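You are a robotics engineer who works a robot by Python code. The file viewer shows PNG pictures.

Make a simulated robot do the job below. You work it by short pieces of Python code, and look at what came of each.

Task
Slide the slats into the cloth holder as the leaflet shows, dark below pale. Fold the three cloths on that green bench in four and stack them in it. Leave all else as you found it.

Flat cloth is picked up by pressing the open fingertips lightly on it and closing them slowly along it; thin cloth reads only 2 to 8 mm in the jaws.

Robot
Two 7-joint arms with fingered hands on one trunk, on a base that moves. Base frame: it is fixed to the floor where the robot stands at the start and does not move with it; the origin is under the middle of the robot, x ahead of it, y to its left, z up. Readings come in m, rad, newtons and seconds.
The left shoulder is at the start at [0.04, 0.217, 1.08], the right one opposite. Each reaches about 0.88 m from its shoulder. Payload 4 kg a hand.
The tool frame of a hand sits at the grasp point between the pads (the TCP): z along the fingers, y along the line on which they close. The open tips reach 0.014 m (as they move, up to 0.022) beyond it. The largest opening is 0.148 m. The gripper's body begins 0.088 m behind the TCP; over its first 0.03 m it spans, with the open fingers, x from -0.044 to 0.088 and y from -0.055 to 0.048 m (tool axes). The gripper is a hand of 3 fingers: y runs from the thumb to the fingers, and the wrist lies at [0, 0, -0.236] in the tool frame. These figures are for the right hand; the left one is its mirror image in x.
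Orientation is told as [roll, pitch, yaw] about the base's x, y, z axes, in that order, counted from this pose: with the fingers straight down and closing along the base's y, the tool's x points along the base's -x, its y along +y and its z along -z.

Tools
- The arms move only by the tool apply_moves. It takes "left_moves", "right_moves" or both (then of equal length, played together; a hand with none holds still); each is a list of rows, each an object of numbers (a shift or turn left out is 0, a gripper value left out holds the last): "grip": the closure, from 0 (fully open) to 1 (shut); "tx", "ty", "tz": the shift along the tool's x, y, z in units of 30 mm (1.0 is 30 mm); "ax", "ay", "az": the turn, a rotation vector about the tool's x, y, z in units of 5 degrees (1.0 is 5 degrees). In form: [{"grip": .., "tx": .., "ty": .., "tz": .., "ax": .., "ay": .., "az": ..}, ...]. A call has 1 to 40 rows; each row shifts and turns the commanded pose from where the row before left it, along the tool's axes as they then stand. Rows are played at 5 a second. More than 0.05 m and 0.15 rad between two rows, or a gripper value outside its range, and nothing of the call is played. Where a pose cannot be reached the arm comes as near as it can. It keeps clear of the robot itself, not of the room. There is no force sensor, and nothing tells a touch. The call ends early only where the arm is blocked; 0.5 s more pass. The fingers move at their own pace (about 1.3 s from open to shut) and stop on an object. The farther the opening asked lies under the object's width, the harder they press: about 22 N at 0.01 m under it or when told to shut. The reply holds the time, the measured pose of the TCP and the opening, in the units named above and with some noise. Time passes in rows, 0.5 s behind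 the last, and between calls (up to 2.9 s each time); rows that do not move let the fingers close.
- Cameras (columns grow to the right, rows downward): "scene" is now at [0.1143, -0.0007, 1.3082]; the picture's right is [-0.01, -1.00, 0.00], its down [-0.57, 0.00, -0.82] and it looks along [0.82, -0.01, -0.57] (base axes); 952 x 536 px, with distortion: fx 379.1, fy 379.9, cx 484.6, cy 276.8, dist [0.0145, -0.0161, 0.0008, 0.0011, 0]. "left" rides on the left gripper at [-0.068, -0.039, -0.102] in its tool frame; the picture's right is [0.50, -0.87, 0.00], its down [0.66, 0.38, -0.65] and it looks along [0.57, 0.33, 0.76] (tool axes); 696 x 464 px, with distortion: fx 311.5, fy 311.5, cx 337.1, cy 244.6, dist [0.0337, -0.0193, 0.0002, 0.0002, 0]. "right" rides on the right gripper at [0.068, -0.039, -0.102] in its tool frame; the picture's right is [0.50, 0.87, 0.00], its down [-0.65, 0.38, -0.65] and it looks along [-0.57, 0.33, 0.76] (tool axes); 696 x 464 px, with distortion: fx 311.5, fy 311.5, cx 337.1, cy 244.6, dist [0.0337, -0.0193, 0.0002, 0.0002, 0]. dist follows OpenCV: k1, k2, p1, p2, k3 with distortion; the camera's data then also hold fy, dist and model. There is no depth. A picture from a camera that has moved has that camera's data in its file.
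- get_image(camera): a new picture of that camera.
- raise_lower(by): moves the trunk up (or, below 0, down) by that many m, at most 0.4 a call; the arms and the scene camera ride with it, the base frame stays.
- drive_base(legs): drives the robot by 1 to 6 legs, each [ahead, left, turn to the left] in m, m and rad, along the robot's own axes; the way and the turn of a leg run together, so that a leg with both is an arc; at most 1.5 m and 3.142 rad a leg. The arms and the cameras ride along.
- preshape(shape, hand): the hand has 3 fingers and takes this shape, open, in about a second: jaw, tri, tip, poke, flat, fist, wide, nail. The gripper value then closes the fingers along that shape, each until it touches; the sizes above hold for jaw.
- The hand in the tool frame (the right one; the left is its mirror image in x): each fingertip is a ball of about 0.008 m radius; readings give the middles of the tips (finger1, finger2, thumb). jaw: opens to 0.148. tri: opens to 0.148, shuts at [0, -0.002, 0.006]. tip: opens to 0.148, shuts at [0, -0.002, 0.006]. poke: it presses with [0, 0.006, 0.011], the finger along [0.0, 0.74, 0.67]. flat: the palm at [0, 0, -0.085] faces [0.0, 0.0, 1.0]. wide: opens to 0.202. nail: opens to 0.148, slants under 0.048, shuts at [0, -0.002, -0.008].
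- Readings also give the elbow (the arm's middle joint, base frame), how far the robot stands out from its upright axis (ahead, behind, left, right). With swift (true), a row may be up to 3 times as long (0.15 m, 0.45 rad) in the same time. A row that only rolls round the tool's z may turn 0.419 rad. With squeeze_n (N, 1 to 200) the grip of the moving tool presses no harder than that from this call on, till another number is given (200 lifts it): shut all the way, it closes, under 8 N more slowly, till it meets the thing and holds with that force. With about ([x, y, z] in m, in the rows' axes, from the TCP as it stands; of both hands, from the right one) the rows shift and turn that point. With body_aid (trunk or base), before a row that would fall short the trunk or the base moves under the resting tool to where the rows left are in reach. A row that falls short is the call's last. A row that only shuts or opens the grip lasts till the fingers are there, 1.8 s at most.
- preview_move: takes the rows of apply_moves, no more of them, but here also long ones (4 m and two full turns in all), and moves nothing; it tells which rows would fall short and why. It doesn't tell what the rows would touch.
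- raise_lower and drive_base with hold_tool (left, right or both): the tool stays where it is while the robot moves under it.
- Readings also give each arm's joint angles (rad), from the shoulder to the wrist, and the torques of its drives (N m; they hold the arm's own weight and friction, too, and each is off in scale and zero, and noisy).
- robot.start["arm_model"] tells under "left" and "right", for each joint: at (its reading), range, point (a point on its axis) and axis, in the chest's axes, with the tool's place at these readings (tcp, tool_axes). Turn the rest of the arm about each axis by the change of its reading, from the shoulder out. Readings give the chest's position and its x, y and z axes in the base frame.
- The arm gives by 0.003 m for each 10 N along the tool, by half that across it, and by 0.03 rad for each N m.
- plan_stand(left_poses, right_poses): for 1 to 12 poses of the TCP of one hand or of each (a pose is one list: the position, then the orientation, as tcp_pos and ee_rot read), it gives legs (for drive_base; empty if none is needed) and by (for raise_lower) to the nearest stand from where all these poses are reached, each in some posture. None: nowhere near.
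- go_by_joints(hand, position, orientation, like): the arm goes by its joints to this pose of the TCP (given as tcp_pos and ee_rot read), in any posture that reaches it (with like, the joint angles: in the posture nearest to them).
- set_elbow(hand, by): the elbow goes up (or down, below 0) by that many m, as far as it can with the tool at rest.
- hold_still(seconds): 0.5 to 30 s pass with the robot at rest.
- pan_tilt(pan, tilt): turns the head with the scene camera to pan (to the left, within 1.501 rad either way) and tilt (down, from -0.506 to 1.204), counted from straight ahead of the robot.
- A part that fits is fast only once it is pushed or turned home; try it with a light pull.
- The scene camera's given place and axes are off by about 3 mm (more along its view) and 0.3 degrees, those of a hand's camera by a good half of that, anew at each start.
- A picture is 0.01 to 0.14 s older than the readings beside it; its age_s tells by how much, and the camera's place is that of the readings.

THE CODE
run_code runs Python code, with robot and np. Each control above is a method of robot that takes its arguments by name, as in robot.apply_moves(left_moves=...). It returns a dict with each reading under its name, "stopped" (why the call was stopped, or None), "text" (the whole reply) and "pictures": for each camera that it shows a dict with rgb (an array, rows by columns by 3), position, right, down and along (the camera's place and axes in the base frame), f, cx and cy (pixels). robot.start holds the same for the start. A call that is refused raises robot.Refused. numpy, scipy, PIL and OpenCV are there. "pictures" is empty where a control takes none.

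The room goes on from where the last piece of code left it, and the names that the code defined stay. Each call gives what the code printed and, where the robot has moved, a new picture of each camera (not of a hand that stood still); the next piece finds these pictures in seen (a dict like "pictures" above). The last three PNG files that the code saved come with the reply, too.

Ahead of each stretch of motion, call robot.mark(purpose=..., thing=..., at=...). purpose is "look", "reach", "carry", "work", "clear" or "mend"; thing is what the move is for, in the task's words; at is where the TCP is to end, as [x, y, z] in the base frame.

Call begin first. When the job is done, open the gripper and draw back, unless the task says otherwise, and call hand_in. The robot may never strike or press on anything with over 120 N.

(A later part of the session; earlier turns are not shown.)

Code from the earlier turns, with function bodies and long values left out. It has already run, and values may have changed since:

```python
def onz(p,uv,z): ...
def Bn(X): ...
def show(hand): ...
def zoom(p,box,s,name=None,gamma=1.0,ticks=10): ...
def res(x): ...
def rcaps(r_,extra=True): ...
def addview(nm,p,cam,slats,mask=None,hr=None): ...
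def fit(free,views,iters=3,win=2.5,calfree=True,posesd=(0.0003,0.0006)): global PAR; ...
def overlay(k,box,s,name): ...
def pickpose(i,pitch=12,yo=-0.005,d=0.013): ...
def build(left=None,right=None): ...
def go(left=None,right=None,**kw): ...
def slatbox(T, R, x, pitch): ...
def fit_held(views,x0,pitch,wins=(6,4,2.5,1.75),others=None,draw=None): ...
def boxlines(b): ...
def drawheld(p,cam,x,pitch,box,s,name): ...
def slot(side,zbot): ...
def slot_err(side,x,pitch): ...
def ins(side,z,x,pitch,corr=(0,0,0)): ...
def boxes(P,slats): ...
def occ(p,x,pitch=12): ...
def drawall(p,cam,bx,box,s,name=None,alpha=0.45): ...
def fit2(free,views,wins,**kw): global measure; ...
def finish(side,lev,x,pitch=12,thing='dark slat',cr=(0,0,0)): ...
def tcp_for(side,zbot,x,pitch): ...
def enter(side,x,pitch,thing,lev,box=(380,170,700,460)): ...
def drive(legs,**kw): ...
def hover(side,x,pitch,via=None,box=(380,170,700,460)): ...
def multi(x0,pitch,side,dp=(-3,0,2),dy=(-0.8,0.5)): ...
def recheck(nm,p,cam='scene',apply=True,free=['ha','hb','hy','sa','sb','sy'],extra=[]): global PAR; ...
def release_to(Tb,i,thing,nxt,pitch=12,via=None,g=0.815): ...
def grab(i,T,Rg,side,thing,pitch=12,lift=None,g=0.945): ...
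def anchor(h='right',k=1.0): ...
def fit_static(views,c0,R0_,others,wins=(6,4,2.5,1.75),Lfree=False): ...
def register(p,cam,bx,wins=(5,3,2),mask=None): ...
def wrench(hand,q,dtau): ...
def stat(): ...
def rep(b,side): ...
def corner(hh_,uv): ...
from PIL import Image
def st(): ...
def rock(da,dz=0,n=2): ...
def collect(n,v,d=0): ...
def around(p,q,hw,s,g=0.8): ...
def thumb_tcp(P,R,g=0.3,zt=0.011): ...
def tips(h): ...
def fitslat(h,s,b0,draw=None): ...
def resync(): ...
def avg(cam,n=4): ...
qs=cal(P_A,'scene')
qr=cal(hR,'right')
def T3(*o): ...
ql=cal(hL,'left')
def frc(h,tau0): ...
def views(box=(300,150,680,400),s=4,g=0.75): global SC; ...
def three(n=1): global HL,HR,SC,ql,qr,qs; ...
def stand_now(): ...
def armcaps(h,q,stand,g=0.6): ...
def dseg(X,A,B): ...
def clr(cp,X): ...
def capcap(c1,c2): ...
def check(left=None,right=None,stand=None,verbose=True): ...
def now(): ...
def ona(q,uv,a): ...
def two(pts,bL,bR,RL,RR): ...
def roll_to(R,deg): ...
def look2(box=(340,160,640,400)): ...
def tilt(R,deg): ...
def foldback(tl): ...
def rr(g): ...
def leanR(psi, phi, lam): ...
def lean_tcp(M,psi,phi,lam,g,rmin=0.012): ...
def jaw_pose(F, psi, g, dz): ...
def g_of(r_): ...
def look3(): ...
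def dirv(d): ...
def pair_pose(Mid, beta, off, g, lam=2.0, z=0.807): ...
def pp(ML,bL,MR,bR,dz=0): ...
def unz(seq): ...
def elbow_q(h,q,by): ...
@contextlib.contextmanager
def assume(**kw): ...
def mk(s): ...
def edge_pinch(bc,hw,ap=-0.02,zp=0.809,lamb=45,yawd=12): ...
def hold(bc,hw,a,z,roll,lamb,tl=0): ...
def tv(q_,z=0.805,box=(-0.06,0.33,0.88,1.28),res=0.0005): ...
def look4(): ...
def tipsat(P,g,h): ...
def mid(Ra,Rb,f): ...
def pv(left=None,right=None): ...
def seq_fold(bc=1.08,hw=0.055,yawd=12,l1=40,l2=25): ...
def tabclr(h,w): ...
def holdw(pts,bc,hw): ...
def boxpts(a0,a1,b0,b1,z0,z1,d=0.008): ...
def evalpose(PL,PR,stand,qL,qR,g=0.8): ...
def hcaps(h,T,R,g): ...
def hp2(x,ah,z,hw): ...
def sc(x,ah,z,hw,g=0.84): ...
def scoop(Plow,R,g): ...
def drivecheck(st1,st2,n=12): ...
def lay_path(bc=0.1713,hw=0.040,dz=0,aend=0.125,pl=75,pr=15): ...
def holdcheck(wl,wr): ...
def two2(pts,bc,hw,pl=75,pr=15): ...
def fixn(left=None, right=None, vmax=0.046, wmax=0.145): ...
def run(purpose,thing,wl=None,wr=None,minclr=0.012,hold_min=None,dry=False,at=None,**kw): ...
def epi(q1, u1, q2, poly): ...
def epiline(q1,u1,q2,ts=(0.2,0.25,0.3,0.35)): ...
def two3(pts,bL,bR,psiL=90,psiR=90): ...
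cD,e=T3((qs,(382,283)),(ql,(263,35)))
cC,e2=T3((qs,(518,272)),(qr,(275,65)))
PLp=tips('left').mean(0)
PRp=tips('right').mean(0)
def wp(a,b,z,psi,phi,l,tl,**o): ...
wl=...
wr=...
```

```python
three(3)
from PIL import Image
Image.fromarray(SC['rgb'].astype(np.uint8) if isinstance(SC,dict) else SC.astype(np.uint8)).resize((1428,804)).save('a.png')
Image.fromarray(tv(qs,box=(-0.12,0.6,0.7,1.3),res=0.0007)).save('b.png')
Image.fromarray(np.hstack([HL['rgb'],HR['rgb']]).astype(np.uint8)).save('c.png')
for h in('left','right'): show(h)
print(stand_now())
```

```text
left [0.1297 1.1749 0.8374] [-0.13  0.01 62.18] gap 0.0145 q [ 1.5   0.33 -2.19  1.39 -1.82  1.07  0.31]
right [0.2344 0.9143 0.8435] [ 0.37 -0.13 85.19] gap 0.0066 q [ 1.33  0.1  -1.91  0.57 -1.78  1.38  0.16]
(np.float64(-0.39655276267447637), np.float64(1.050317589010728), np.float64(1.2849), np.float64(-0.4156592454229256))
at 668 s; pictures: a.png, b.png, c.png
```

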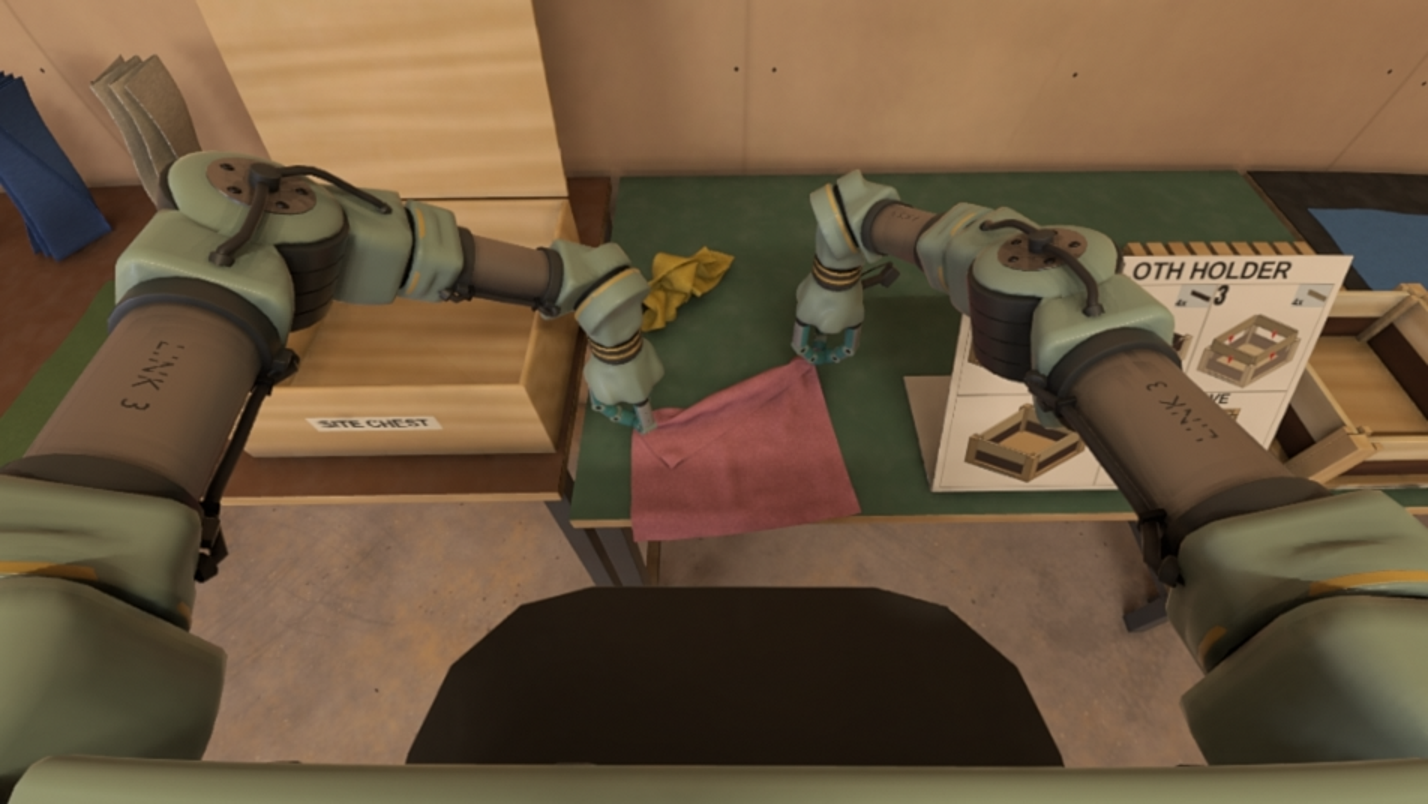

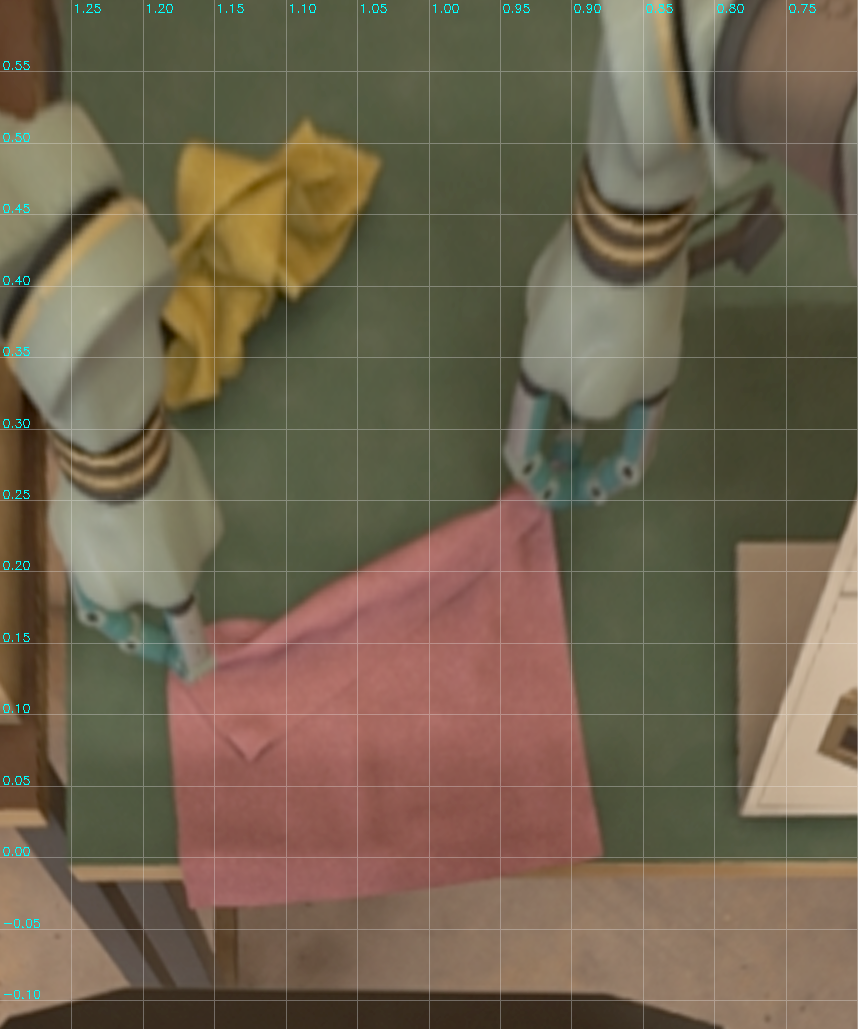

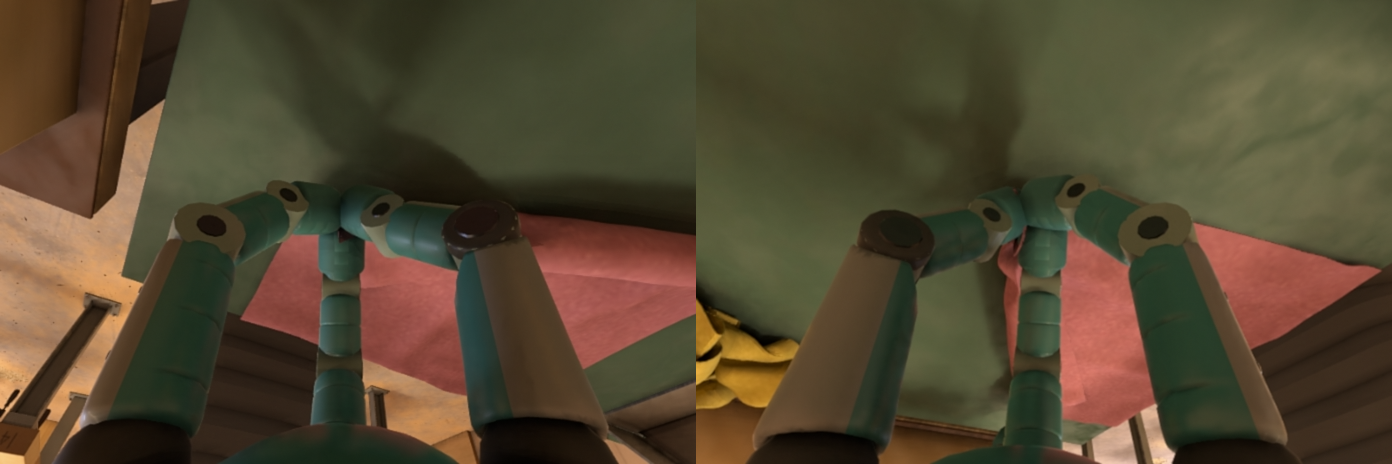

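```python
a1=zoom(SC,(405,325,455,375),10);a2=zoom(HL,(220,290,270,340),10);a3=zoom(SC,(550,320,600,370),10)
Image.fromarray(np.hstack([a1,a2,a3])).save('a.png')
print(T3((qs,(422.5,360.5)),(ql,(243,317))),T3((qs,(573,342)),(qr,(1381-696,267))))
Rs=leanR(100,263,22);Rl=leanR(64,94,50)
wr=[((0.234,0.914,0.85),None,dict(n=3,g=0.72)),((0.21,0.912,0.875),None,dict(n=1)),
    (scoop((0.075,0.91,0.83),Rs,0.9),Rs,dict(n=5,g=0.9)),(scoop((0.062,0.908,0.807),Rs,0.9),Rs,dict(n=3)),(scoop((0.028,0.905,0.807),Rs,0.9),Rs,dict(n=4))]
wl=[((0.130,1.175,0.845),None,dict(n=3,g=0.66)),((0.12,1.175,0.88),None,dict(n=1)),
    ((0.01,1.175,0.88),leanR(64,94,22),dict(n=5,g=0.55)),((-0.05,1.175,0.85),leanR(64,94,36),dict(n=3)),(scoop((-0.075,1.17,0.785),Rl,0.5),Rl,dict(n=4,g=0.5))]
run('reach','pink cloth',wl,wr,dry=True);print(tabclr('left',wl),tabclr('right',wr))
```

```text
(array([-0.0264,  1.1695,  0.7835]), [array([ 0.6, -0.1]), array([-1.5, -0.2])]) (array([0.0015, 0.8776, 0.7997]), [array([0.5, 0.1]), array([-1.9,  0.7])])
16 rows; min {'L-tote': (0.012, 8), 'L-leaf': (0.329, 0), 'R-leaf': (0.008, 15), 'R-tote': (0.306, 2), 'L-R': (0.148, 3), 'ikL': (-0.0, 0), 'ikR': (-0.0, 4), 'jmL': (0.279, 15), 'jmR': (0.497, 2)} q [ 1.21  0.82 -2.29  1.94 -1.81 -0.04  0.56] [ 1.19  0.72 -1.86  1.77 -2.09  0.88  0.69]
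NOT RUN
[0.024 0.027 0.03  0.065 0.062 0.059 0.056 0.053 0.05  0.039 0.038 0.048 0.046 0.043 0.042 0.041] [ 0.032  0.033  0.035  0.06   0.051  0.043  0.035  0.028  0.021  0.013  0.006 -0.002 -0.002 -0.002 -0.002 -0.002]
at 671 s; pictures: scene, a.png
```

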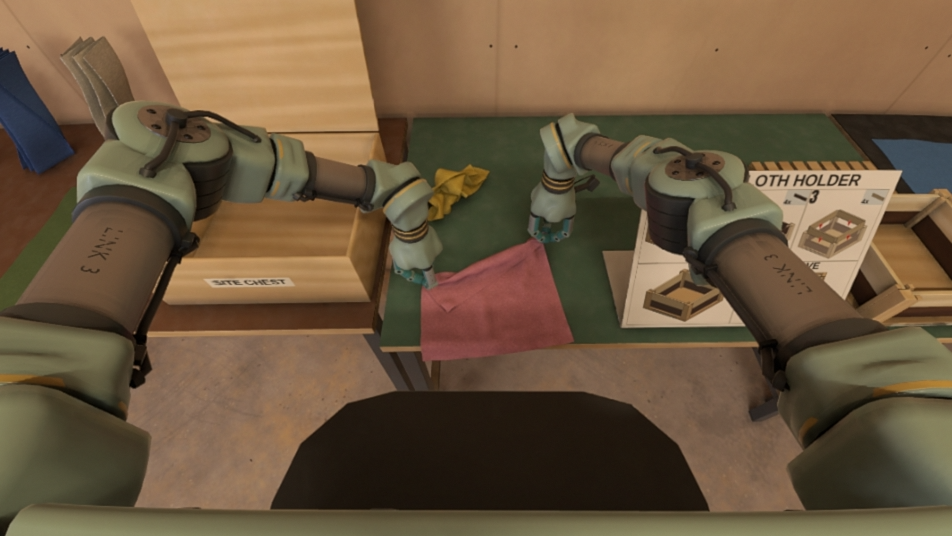

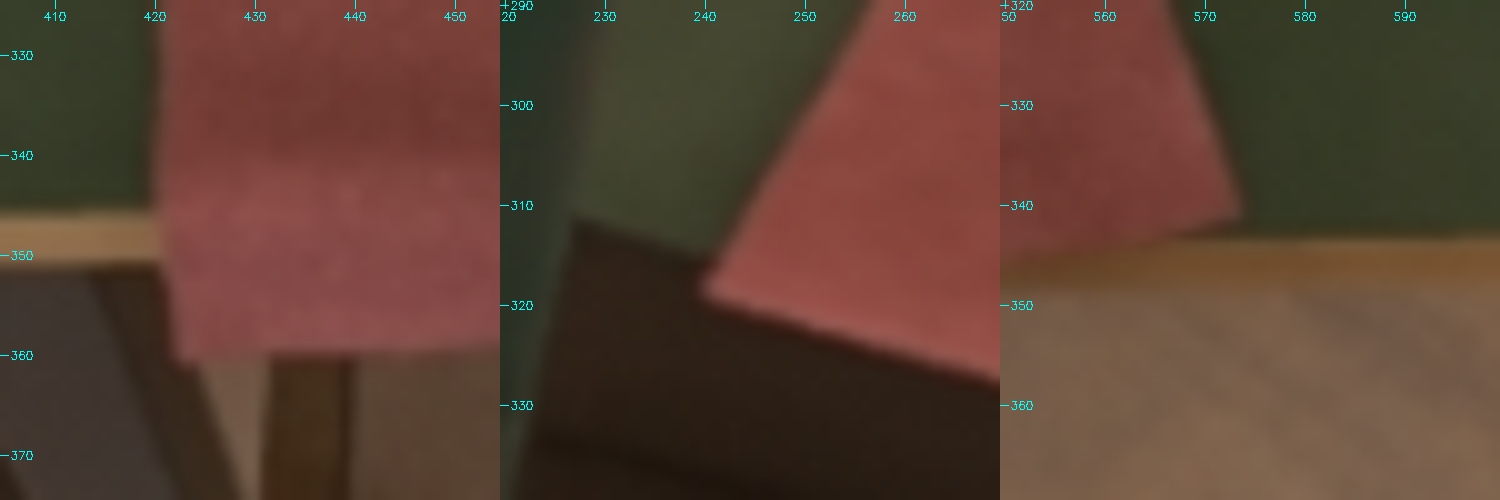

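```python
Rs=leanR(100,250,14);Rl=leanR(64,94,50)
wr=[((0.234,0.914,0.85),None,dict(n=3,g=0.72)),((0.21,0.912,0.875),None,dict(n=1)),
    (scoop((0.075,0.91,0.83),Rs,0.9),Rs,dict(n=5,g=0.9)),(scoop((0.062,0.908,0.807),Rs,0.9),Rs,dict(n=3)),(scoop((0.028,0.905,0.807),Rs,0.9),Rs,dict(n=4))]
wl=[((0.130,1.175,0.845),None,dict(n=3,g=0.66)),((0.12,1.175,0.88),None,dict(n=1)),
    ((-0.005,1.17,0.88),leanR(64,94,14),dict(n=5,g=0.55)),((-0.06,1.17,0.85),leanR(64,94,32),dict(n=3)),(scoop((-0.075,1.165,0.77),Rl,0.45),Rl,dict(n=4,g=0.45))]
print(run('work','pink cloth',wl,wr))
def look(box=(-0.12,0.5,0.7,1.3),res=0.0007,z=0.805):
    Image.fromarray(tv(qs,z=z,box=box,res=res)).save('b.png')
look()
```

```text
16 rows; min {'L-tote': (0.031, 7), 'L-leaf': (0.329, 0), 'R-leaf': (0.024, 14), 'R-tote': (0.306, 2), 'L-R': (0.148, 3), 'ikL': (-0.0, 0), 'ikR': (-0.0, 14), 'jmL': (0.344, 15), 'jmR': (0.497, 2)} q [ 1.15  0.81 -2.22  1.91 -2.1  -0.01  0.82] [ 1.26  0.64 -1.97  1.82 -2.29  1.    0.9 ]
left [-0.0701  1.1392  0.8107] [-30.77  41.68  52.  ] gap 0.0806 q [ 1.16  0.82 -2.22  1.92 -2.11 -0.02  0.83]
   err mm [ 3.1  0.9 -0.5] deg [-0.09  0.08 -0.08]
right [0.0318 0.9171 0.818 ] [ -6.78 -12.01 100.71] gap 0.0145 q [ 1.26  0.64 -1.94  1.83 -2.3   1.03  0.89]
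   err mm [-0.8 -0.6  1.5] deg [-0.14  0.3   0.02]
True
at 676 s; pictures: scene, right, left, b.png
```

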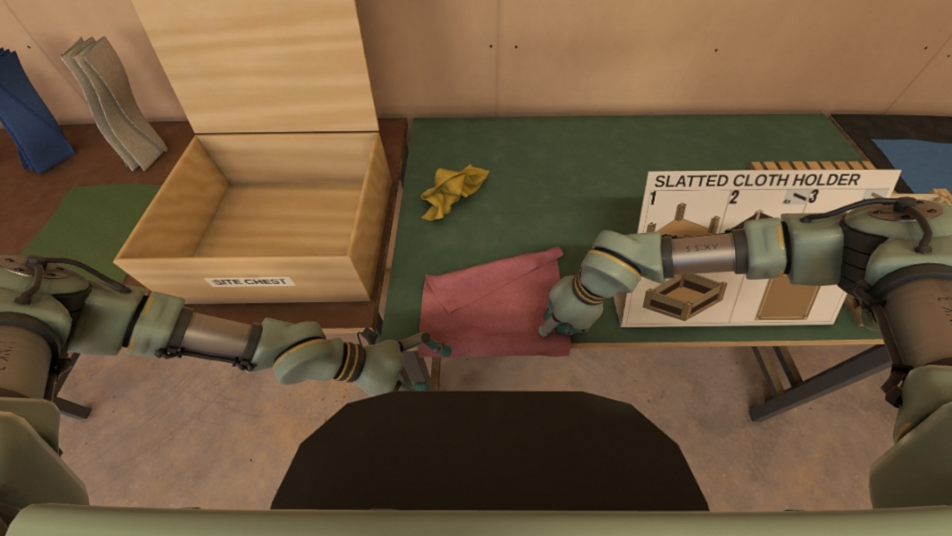

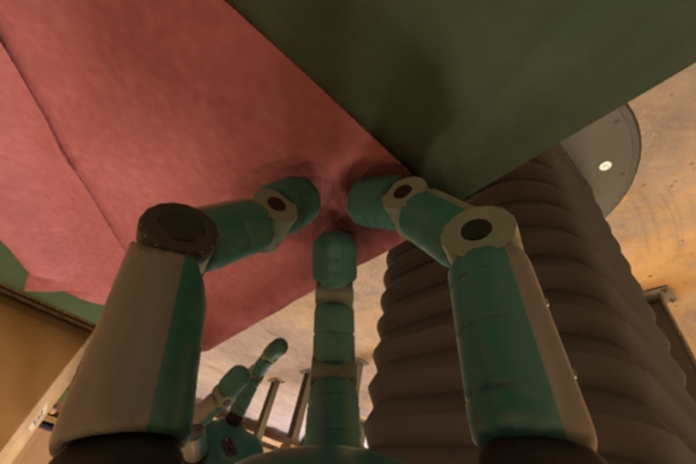

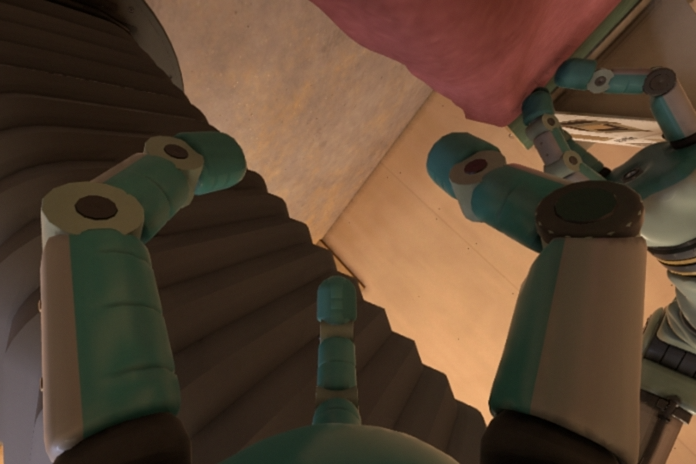

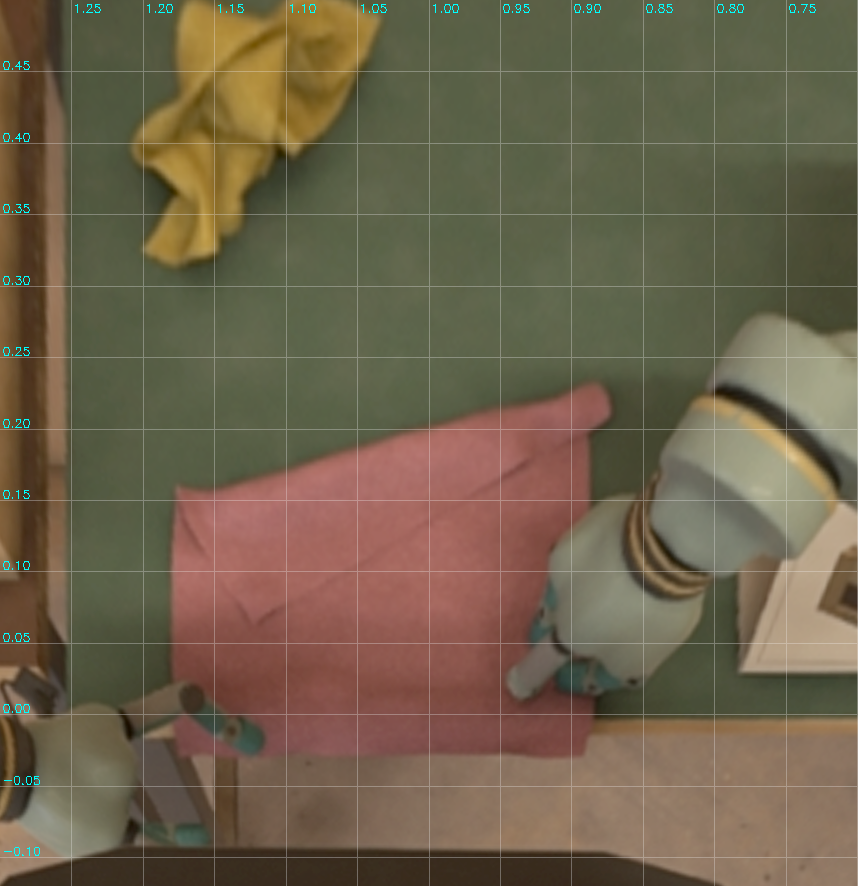

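```python
a1=zoom(SC,(405,325,455,375),10);a3=zoom(SC,(545,325,595,375),10);a2=zoom(HL,(470,90,550,170),6.25)
Image.fromarray(np.hstack([a1,a2,a3])).save('a.png')
print(tips('left'),tips('right'))
for z in (0.80,0.79,0.78): print(z,Bn(onz(qs,np.array([569,356.]),z)).round(3),Bn(onz(qs,np.array([421,356.]),z)).round(3))
```

```text
[[-0.0715  1.1653  0.7695]
 [-0.1102  1.1154  0.8263]
 [-0.0272  1.1222  0.8255]] [[0.0274 0.9047 0.8084]
 [0.0227 0.9298 0.8141]
 [0.0482 0.9209 0.8133]]
0.8 [-0.028  0.89   0.8  ] [-0.025  1.172  0.8  ]
0.79 [-0.024  0.888  0.79 ] [-0.021  1.173  0.79 ]
0.78 [-0.02   0.886  0.78 ] [-0.017  1.175  0.78 ]
at 676 s; pictures: a.png
```

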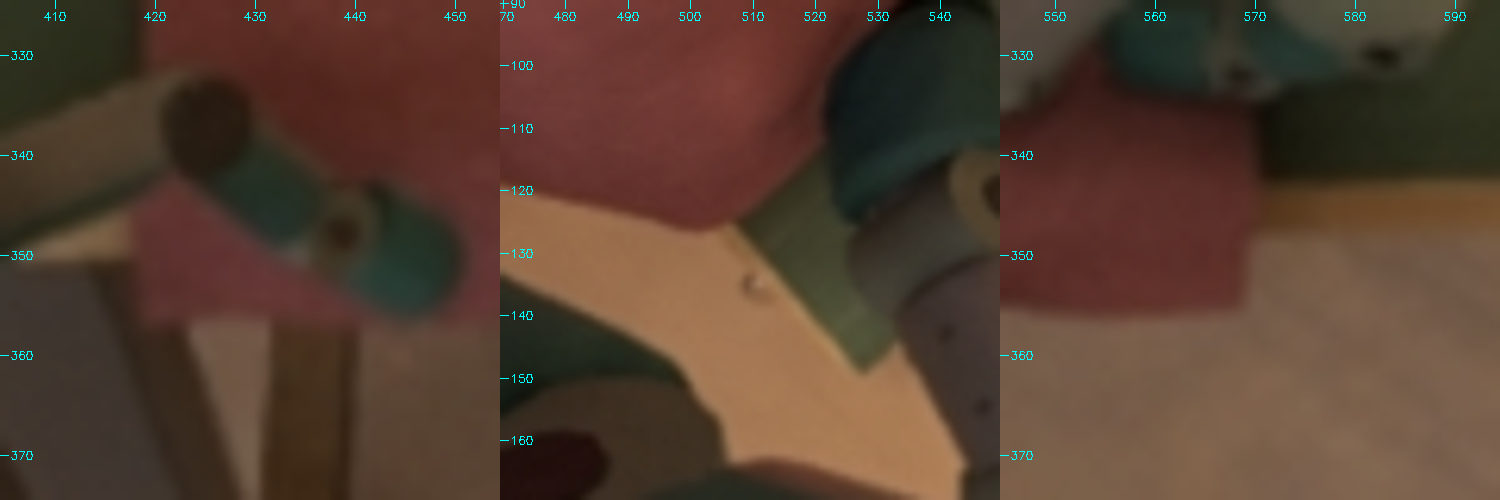

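```python
epiline(qs,(568.5,355.5),ql,ts=(0.70,0.71,0.72,0.73,0.74,0.75,0.76))
epiline(qs,(418.5,357.5),ql,ts=(0.68,0.69,0.70,0.71,0.72,0.73))
zoom(HL,(280,0,620,170),4,'a.png',gamma=0.7,ticks=20)
```

```text
(568.5, 355.5) 0.7 [-0.047  0.903  0.849] [504.  196.7]
   (568.5, 355.5) 0.71 [-0.043  0.901  0.84 ] [499.9 187.4]
   (568.5, 355.5) 0.72 [-0.04   0.898  0.831] [495.8 178.2]
   (568.5, 355.5) 0.73 [-0.036  0.896  0.822] [491.8 169.2]
   (568.5, 355.5) 0.74 [-0.032  0.894  0.813] [487.8 160.2]
   (568.5, 355.5) 0.75 [-0.029  0.892  0.804] [483.9 151.4]
   (568.5, 355.5) 0.76 [-0.025  0.89   0.795] [480.1 142.6]
   (418.5, 357.5) 0.68 [-0.053  1.165  0.861] [443.2 325.6]
   (418.5, 357.5) 0.69 [-0.049  1.167  0.852] [426.2 294.8]
   (418.5, 357.5) 0.7 [-0.046  1.168  0.843] [408.8 263.4]
   (418.5, 357.5) 0.71 [-0.042  1.17   0.834] [391.1 231.3]
   (418.5, 357.5) 0.72 [-0.038  1.172  0.825] [373.  198.3]
   (418.5, 357.5) 0.73 [-0.035  1.173  0.816] [354.3 164.3]
at 676 s; pictures: a.png
```

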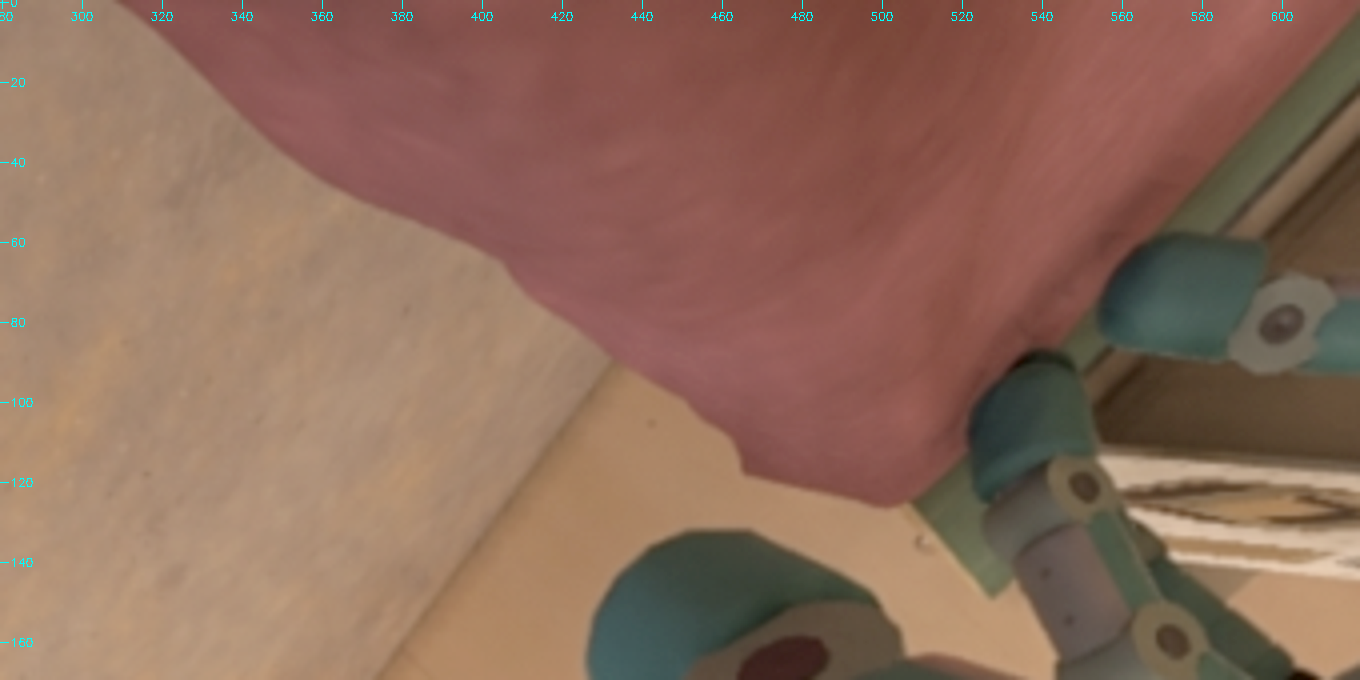

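```python
Rr=leanR(110,260,50)
wr=[(scoop((0.040,0.905,0.807),Rs,0.9),Rs,dict(n=2)),(scoop((0.040,0.905,0.83),Rs,0.9),Rs,dict(n=2)),
    ((-0.03,0.915,0.85),leanR(105,255,30),dict(n=3,g=0.6)),(scoop((-0.062,0.885,0.768),Rr,0.42),Rr,dict(n=4,g=0.42))]
print(tabclr('right',wr))
print(run('reach','pink cloth',None,wr))
look()
```

```text
[-0.002 -0.002  0.009  0.021  0.021  0.022  0.037  0.037  0.031  0.025  0.019]
11 rows; min {'L-tote': (0.088, 0), 'L-leaf': (0.335, 0), 'R-leaf': (0.023, 1), 'R-tote': (0.335, 1), 'L-R': (0.154, 10), 'ikL': (0.0, 0), 'ikR': (-0.0, 3), 'jmL': (0.342, 0), 'jmR': (0.084, 10)} q [ 1.16  0.82 -2.22  1.92 -2.11 -0.02  0.83] [ 1.31  0.81 -2.48  1.87 -1.79 -0.26  0.73]
right [-0.0577  0.9134  0.811 ] [-30.72 -41.35 121.87] gap 0.0848 q [ 1.3   0.83 -2.44  1.88 -1.8  -0.22  0.7 ]
   err mm [-0.6  0.7  0.1] deg [-0.21 -0.07 -0.02]
True
at 680 s; pictures: scene, right, b.png
```

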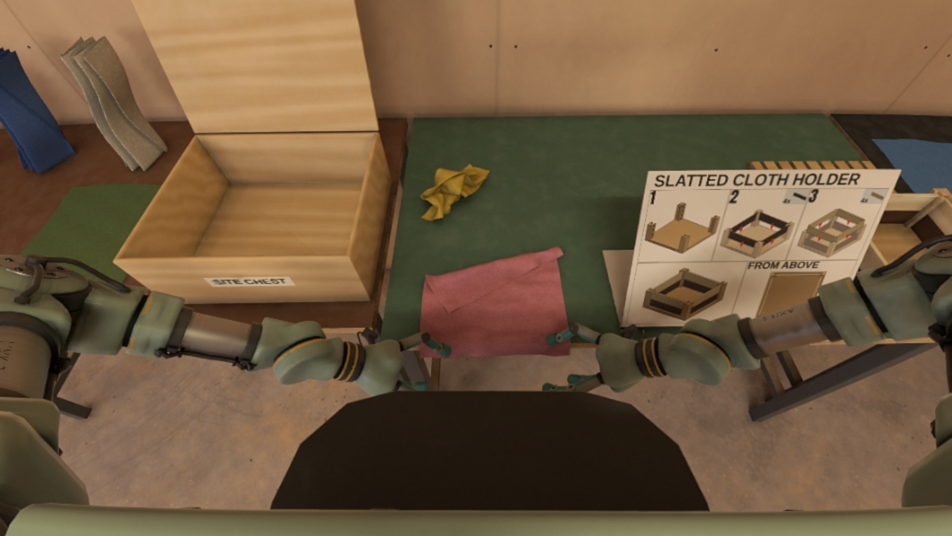

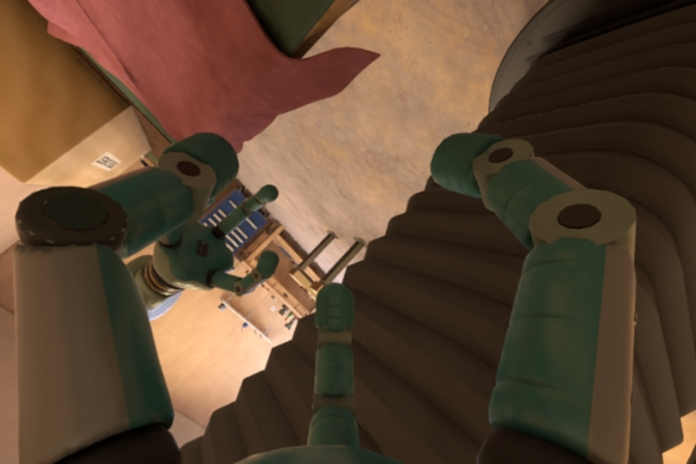

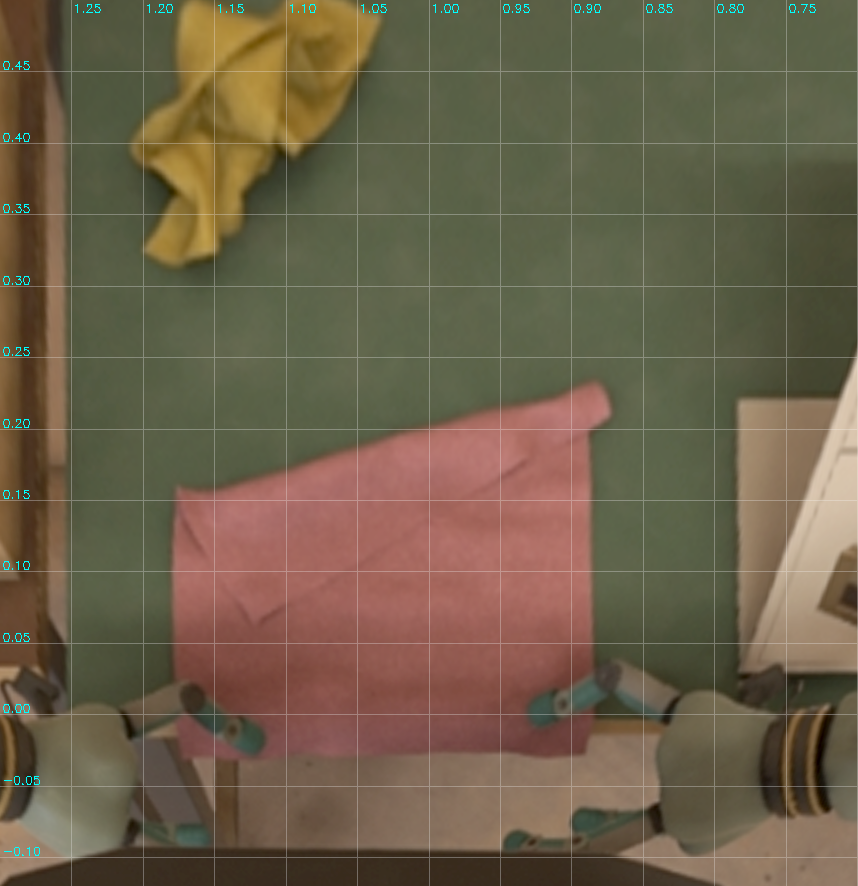

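```python
a1=zoom(SC,(545,325,595,375),10);a2=zoom(HR,(200,20,400,220),2.5,ticks=20,gamma=0.7)
Image.fromarray(np.hstack([a1,a2])).save('a.png')
print(T3((qs,(569,354.5)),(qr,(380,54))))
epiline(qs,(418.5,357.5),qr,ts=(0.75,0.76,0.77,0.78,0.79))
print(tips('right'))
```

```text
(array([-0.0161,  0.8835,  0.775 ]), [array([0.1, 0.3]), array([-2.1, -1.4])])
   (418.5, 357.5) 0.75 [-0.027  1.176  0.797] [218.6 177.9]
   (418.5, 357.5) 0.76 [-0.024  1.178  0.788] [222.1 170.1]
   (418.5, 357.5) 0.77 [-0.02   1.18   0.779] [225.6 162.3]
   (418.5, 357.5) 0.78 [-0.016  1.181  0.769] [229.  154.6]
   (418.5, 357.5) 0.79 [-0.013  1.183  0.76 ] [232.4 147. ]
[[-0.0625  0.8861  0.7687]
 [-0.0973  0.9416  0.8269]
 [-0.0117  0.9262  0.8266]]
at 680 s; pictures: a.png
```

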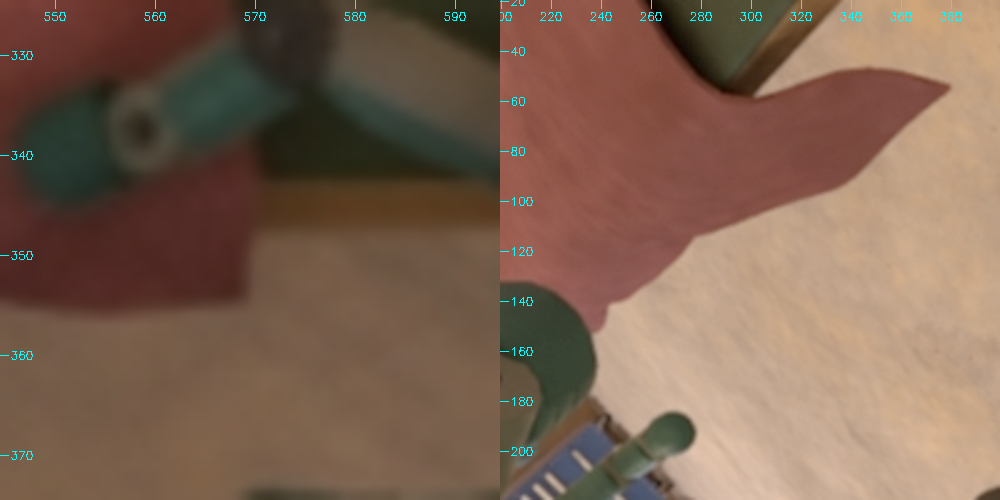

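```python
def scoopw(b,R,z0=0.755,g0=0.42,a0=-0.008,a1=-0.0135,pre=True,zend=0.809):
    w=[]
    if pre: w.append((scoop((-0.036,b,z0-0.001),R,g0),R,dict(n=2,g=g0)))
    w+=[(scoop((a0,b,z0),R,g0),R,dict(n=2,g=g0)),(scoop((-0.0118,b,z0+0.018),R,g0+0.08),R,dict(n=2,g=g0+0.08)),
        (scoop((a1+0.0005,b,0.798),R,0.72),R,dict(n=3,g=0.72)),(scoop((a1,b,zend),R,1.0),R,dict(n=3,g=1.0)),(None,None,dict(n=2))]
    return w
Rl=leanR(69,99,50)
wl=scoopw(1.165,Rl,z0=0.753,g0=0.40);wr=scoopw(0.899,Rr)
print(tabclr('left',wl),tabclr('right',wr))
print(run('reach','pink cloth',wl,wr))
look()
```

```text
[0.011 0.003 0.004 0.    0.002 0.004 0.004 0.005 0.005 0.005 0.006 0.008 0.008 0.008] [0.011 0.004 0.004 0.    0.002 0.004 0.004 0.005 0.005 0.005 0.006 0.008 0.008 0.008]
14 rows; min {'L-tote': (0.032, 3), 'L-leaf': (0.322, 3), 'R-leaf': (-0.004, 7), 'R-tote': (0.337, 3), 'L-R': (0.129, 2), 'ikL': (-0.0, 4), 'ikR': (-0.0, 9), 'jmL': (0.124, 11), 'jmR': (0.032, 7)} q [ 1.34  0.73 -2.44  1.78 -2.04 -0.24  1.06] [ 1.39  0.76 -2.53  1.75 -2.14 -0.35  1.21]
NOT RUN
False
at 680 s; pictures: scene, b.png
```

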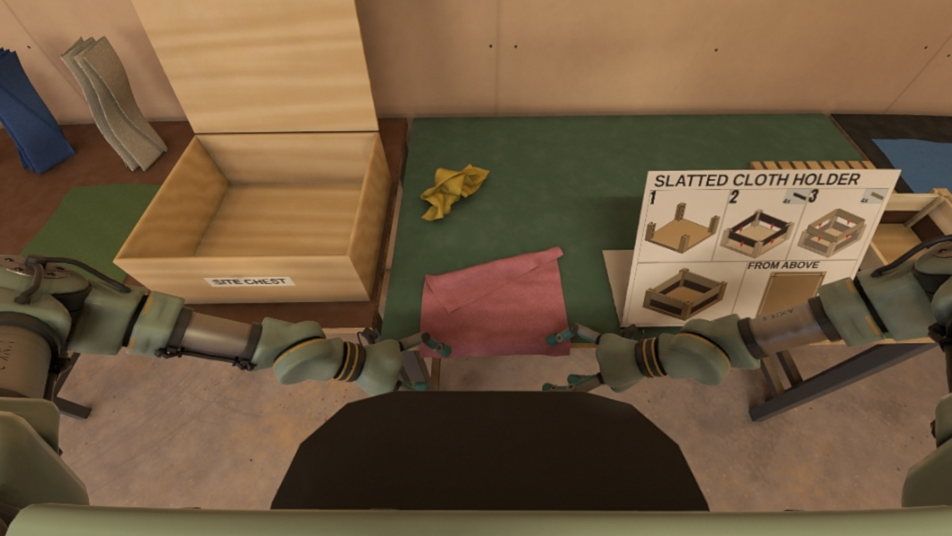

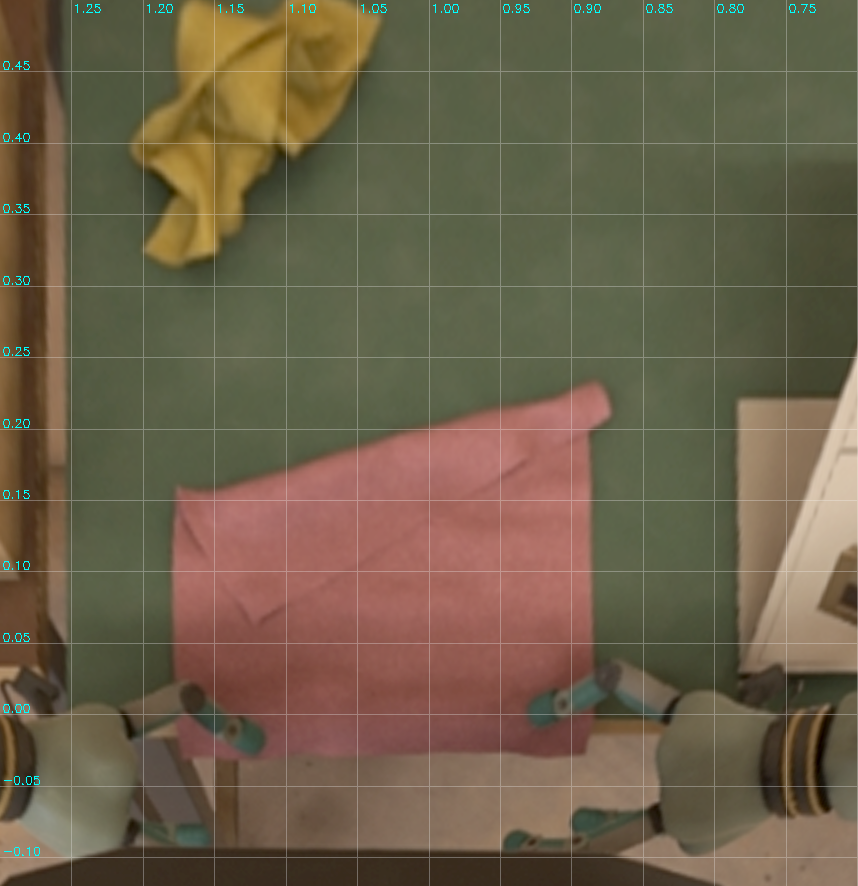

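```python
for phi in (235,242,248,254):
  for l in (44,50):
    for dp in (0,-10):
        R_=leanR(phi-150+dp,phi,l);w=scoopw(0.899,R_,g0=0.38 if l==44 else 0.42);fixn(None,w);o=check(None,w,verbose=False);print(phi,l,dp,o[:,2].min().round(3),o[:,6].min().round(3),o[:,8].min().round(3),tabclr('right',w).min())
```

```text
235 44 0 0.019 -0.0 0.104 0.0
235 44 -10 0.017 -0.0 0.076 -0.005
235 50 0 0.017 -0.0 0.14 0.0
235 50 -10 0.016 -0.0 0.205 -0.003
242 44 0 0.01 -0.0 0.297 0.0
242 44 -10 0.005 -0.0 0.049 -0.005
242 50 0 0.006 -0.0 0.165 0.0
242 50 -10 0.003 -0.0 0.211 -0.003
248 44 0 0.006 -0.0 0.486 0.0
248 44 -10 -0.002 -0.0 0.097 -0.005
248 50 0 -0.002 -0.0 0.255 -0.0
248 50 -10 -0.006 -0.0 0.22 -0.003
254 44 0 0.005 -0.0 0.557 0.0
254 44 -10 -0.004 -0.0 0.49 -0.005
254 50 0 -0.006 -0.0 0.113 0.0
254 50 -10 -0.014 -0.0 0.082 -0.003
at 680 s; pictures: none, as the robot has not moved
```

```python
Rr=leanR(85,235,50)
wl=scoopw(1.165,Rl,z0=0.753,g0=0.40);wr=scoopw(0.898,Rr,z0=0.754,g0=0.41)
print(run('reach','pink cloth',wl,wr))
look()
```

```text
16 rows; min {'L-tote': (0.032, 5), 'L-leaf': (0.322, 5), 'R-leaf': (0.016, 5), 'R-tote': (0.328, 5), 'L-R': (0.122, 3), 'ikL': (-0.0, 3), 'ikR': (-0.0, 2), 'jmL': (0.124, 13), 'jmR': (0.14, 10)} q [ 1.34  0.73 -2.44  1.78 -2.04 -0.24  1.06] [ 1.25  0.85 -2.42  1.98 -0.69 -0.55  0.04]
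left [-0.0103  1.1648  0.8181] [-31.38  41.44  56.72] gap 0.0003 q [ 1.33  0.76 -2.42  1.8  -2.03 -0.23  1.03]
   err mm [ 3.1  0.3 -0.8] deg [-0.14 -0.44  0.04]
right [-0.0122  0.901   0.8207] [-30.96 -41.54  97.08] gap 0.0002 q [ 1.16  0.91 -2.26  2.   -0.58 -0.48 -0.19]
   err mm [1.  2.6 1.8] deg [-0.01 -0.13  0.04]
True
at 685 s; pictures: scene, right, left, b.png
```

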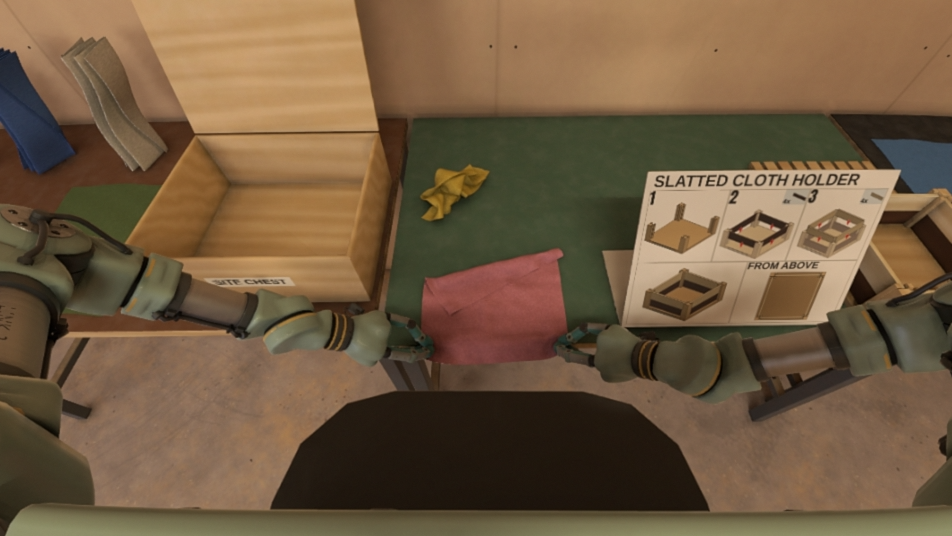

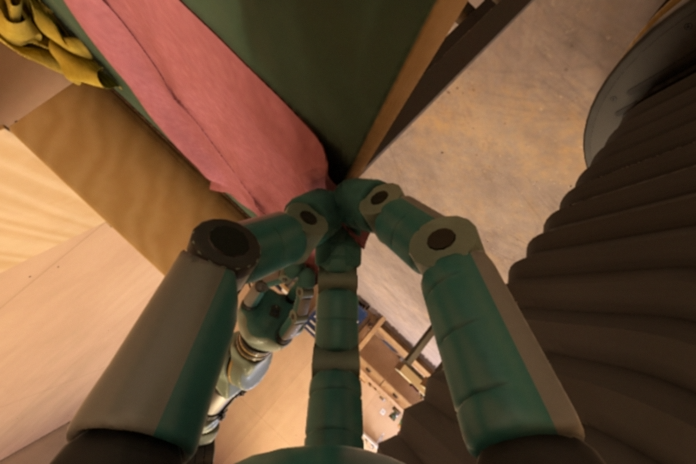

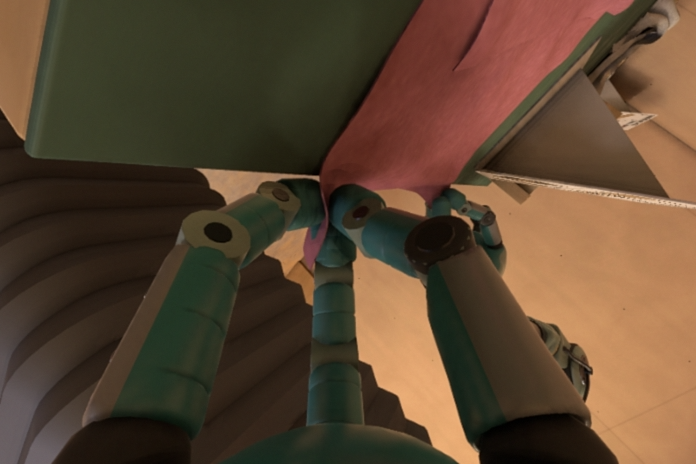

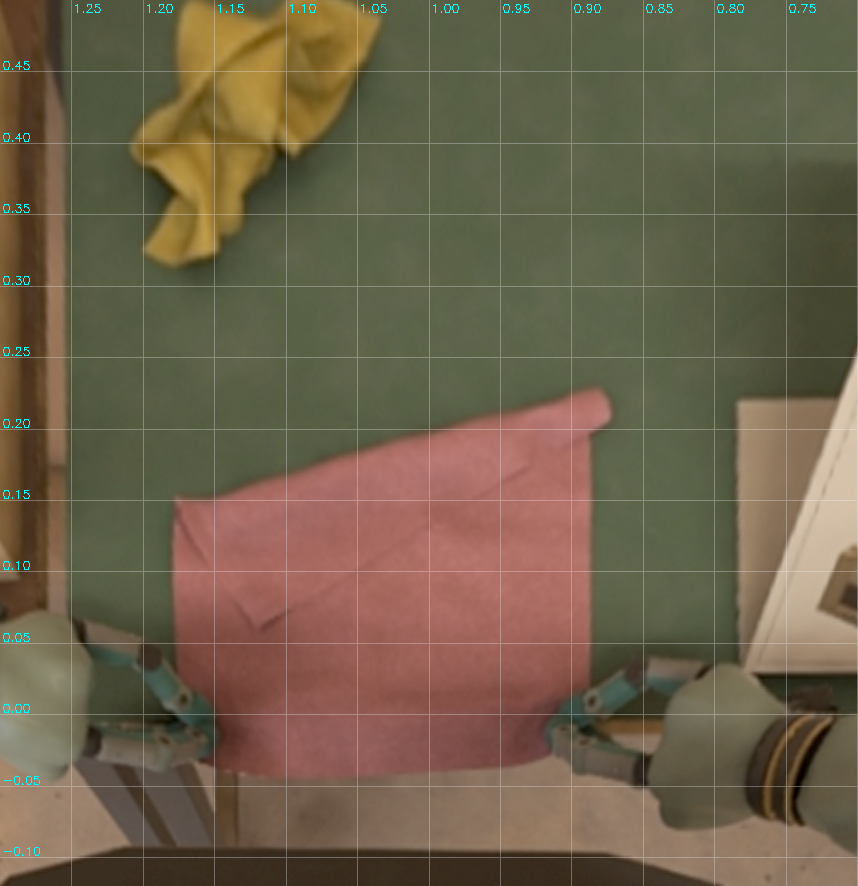

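```python
def pairw(ca,cb,z,th,hw,lL,lR,dpl=-5,dpr=-3,phiL=None,phiR=None,**o):
    d=np.array([np.cos(np.radians(th)),np.sin(np.radians(th)),0]);c=np.array([ca,cb,z])
    return (c+hw*d,leanR(th+dpl,th if phiL is None else phiL,lL),dict(o)),(c-hw*d,leanR(th+dpr,th+180 if phiR is None else phiR,lR),dict(o))
def zipw(L): return [x[0] for x in L],[x[1] for x in L]
def latplan(be,lL,phiL,an=-0.010,hw=0.131):
    ca=an+hw
    up=[pairw(0.015,1.035,0.90,89,0.130,35,35,dpl=-15,phiL=97,phiR=240),pairw(0.05,1.05,1.0,75,0.130,15,15,dpl=-10,phiR=235),pairw(0.095,1.09,1.085,45,0.130,lL/2,5,phiL=phiL),pairw(ca,be+0.02,1.10,0,hw,lL,0,phiL=phiL)]
    lay=[pairw(ca,be-s,0.801+h,0,hw,lL,0,phiL=phiL) for s,h in[(0,0.26),(0.03,0.24),(0.18,0.115),(0.11,0.13),(0.05,0.09),(0.025,0.027)]]
    return up,lay
for be in (1.12,1.16):
  for lL,phiL in((0,150),(10,150),(18,150)):
    up,lay=latplan(be,lL,phiL);wl,wr=zipw(up+lay);fixn(wl,wr);print(be,lL,end=' ');check(wl,wr)
```

```text
1.12 0 28 rows; min {'L-tote': (0.007, 1), 'L-leaf': (0.163, 21), 'R-leaf': (0.055, 0), 'R-tote': (0.163, 27), 'L-R': (-0.044, 17), 'ikL': (-0.116, 24), 'ikR': (-0.0, 0), 'jmL': (0.02, 23), 'jmR': (0.031, 3)} q [ 1.09 -0.13 -0.77  0.4  -2.84  1.63 -1.73] [ 1.61 -0.18 -2.44  1.6   1.81 -0.8   0.44]
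1.12 10 28 rows; min {'L-tote': (0.007, 1), 'L-leaf': (0.146, 21), 'R-leaf': (0.055, 0), 'R-tote': (0.163, 27), 'L-R': (0.011, 20), 'ikL': (-0.027, 21), 'ikR': (-0.0, 0), 'jmL': (0.032, 1), 'jmR': (0.031, 3)} q [ 1.2  -0.03 -1.57  0.47 -2.1   1.26 -1.47] [ 1.61 -0.18 -2.44  1.6   1.81 -0.8   0.44]
1.12 18 28 rows; min {'L-tote': (0.007, 1), 'L-leaf': (0.127, 21), 'R-leaf': (0.055, 0), 'R-tote': (0.163, 27), 'L-R': (0.044, 21), 'ikL': (-0.0, 20), 'ikR': (-0.0, 0), 'jmL': (0.032, 1), 'jmR': (0.031, 3)} q [ 1.41  0.05 -2.31  0.83 -1.42  0.72 -1.08] [ 1.61 -0.18 -2.44  1.6   1.81 -0.8   0.44]
1.16 0 28 rows; min {'L-tote': (0.007, 1), 'L-leaf': (0.177, 21), 'R-leaf': (0.055, 0), 'R-tote': (0.128, 27), 'L-R': (-0.046, 18), 'ikL': (-0.042, 21), 'ikR': (-0.0, 0), 'jmL': (0.02, 27), 'jmR': (0.031, 3)} q [ 1.12 -0.07 -0.9   0.36 -2.84  1.59 -1.77] [ 1.61 -0.3  -2.47  1.49  1.95 -0.78  0.36]
1.16 10 28 rows; min {'L-tote': (0.007, 1), 'L-leaf': (0.161, 21), 'R-leaf': (0.055, 0), 'R-tote': (0.128, 27), 'L-R': (0.02, 21), 'ikL': (-0.006, 21), 'ikR': (-0.0, 0), 'jmL': (0.032, 1), 'jmR': (0.031, 3)} q [ 1.23  0.09 -1.71  0.62 -1.98  1.21 -1.42] [ 1.61 -0.3  -2.47  1.49  1.95 -0.78  0.36]
1.16 18 28 rows; min {'L-tote': (0.007, 1), 'L-leaf': (0.166, 21), 'R-leaf': (0.055, 0), 'R-tote': (0.128, 27), 'L-R': (0.04, 14), 'ikL': (-0.0, 21), 'ikR': (-0.0, 0), 'jmL': (0.032, 1), 'jmR': (0.031, 3)} q [ 1.43  0.14 -2.31  0.9  -1.42  0.69 -1.09] [ 1.61 -0.3  -2.47  1.49  1.95 -0.78  0.36]
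at 685 s; pictures: none, as the robot has not moved
```

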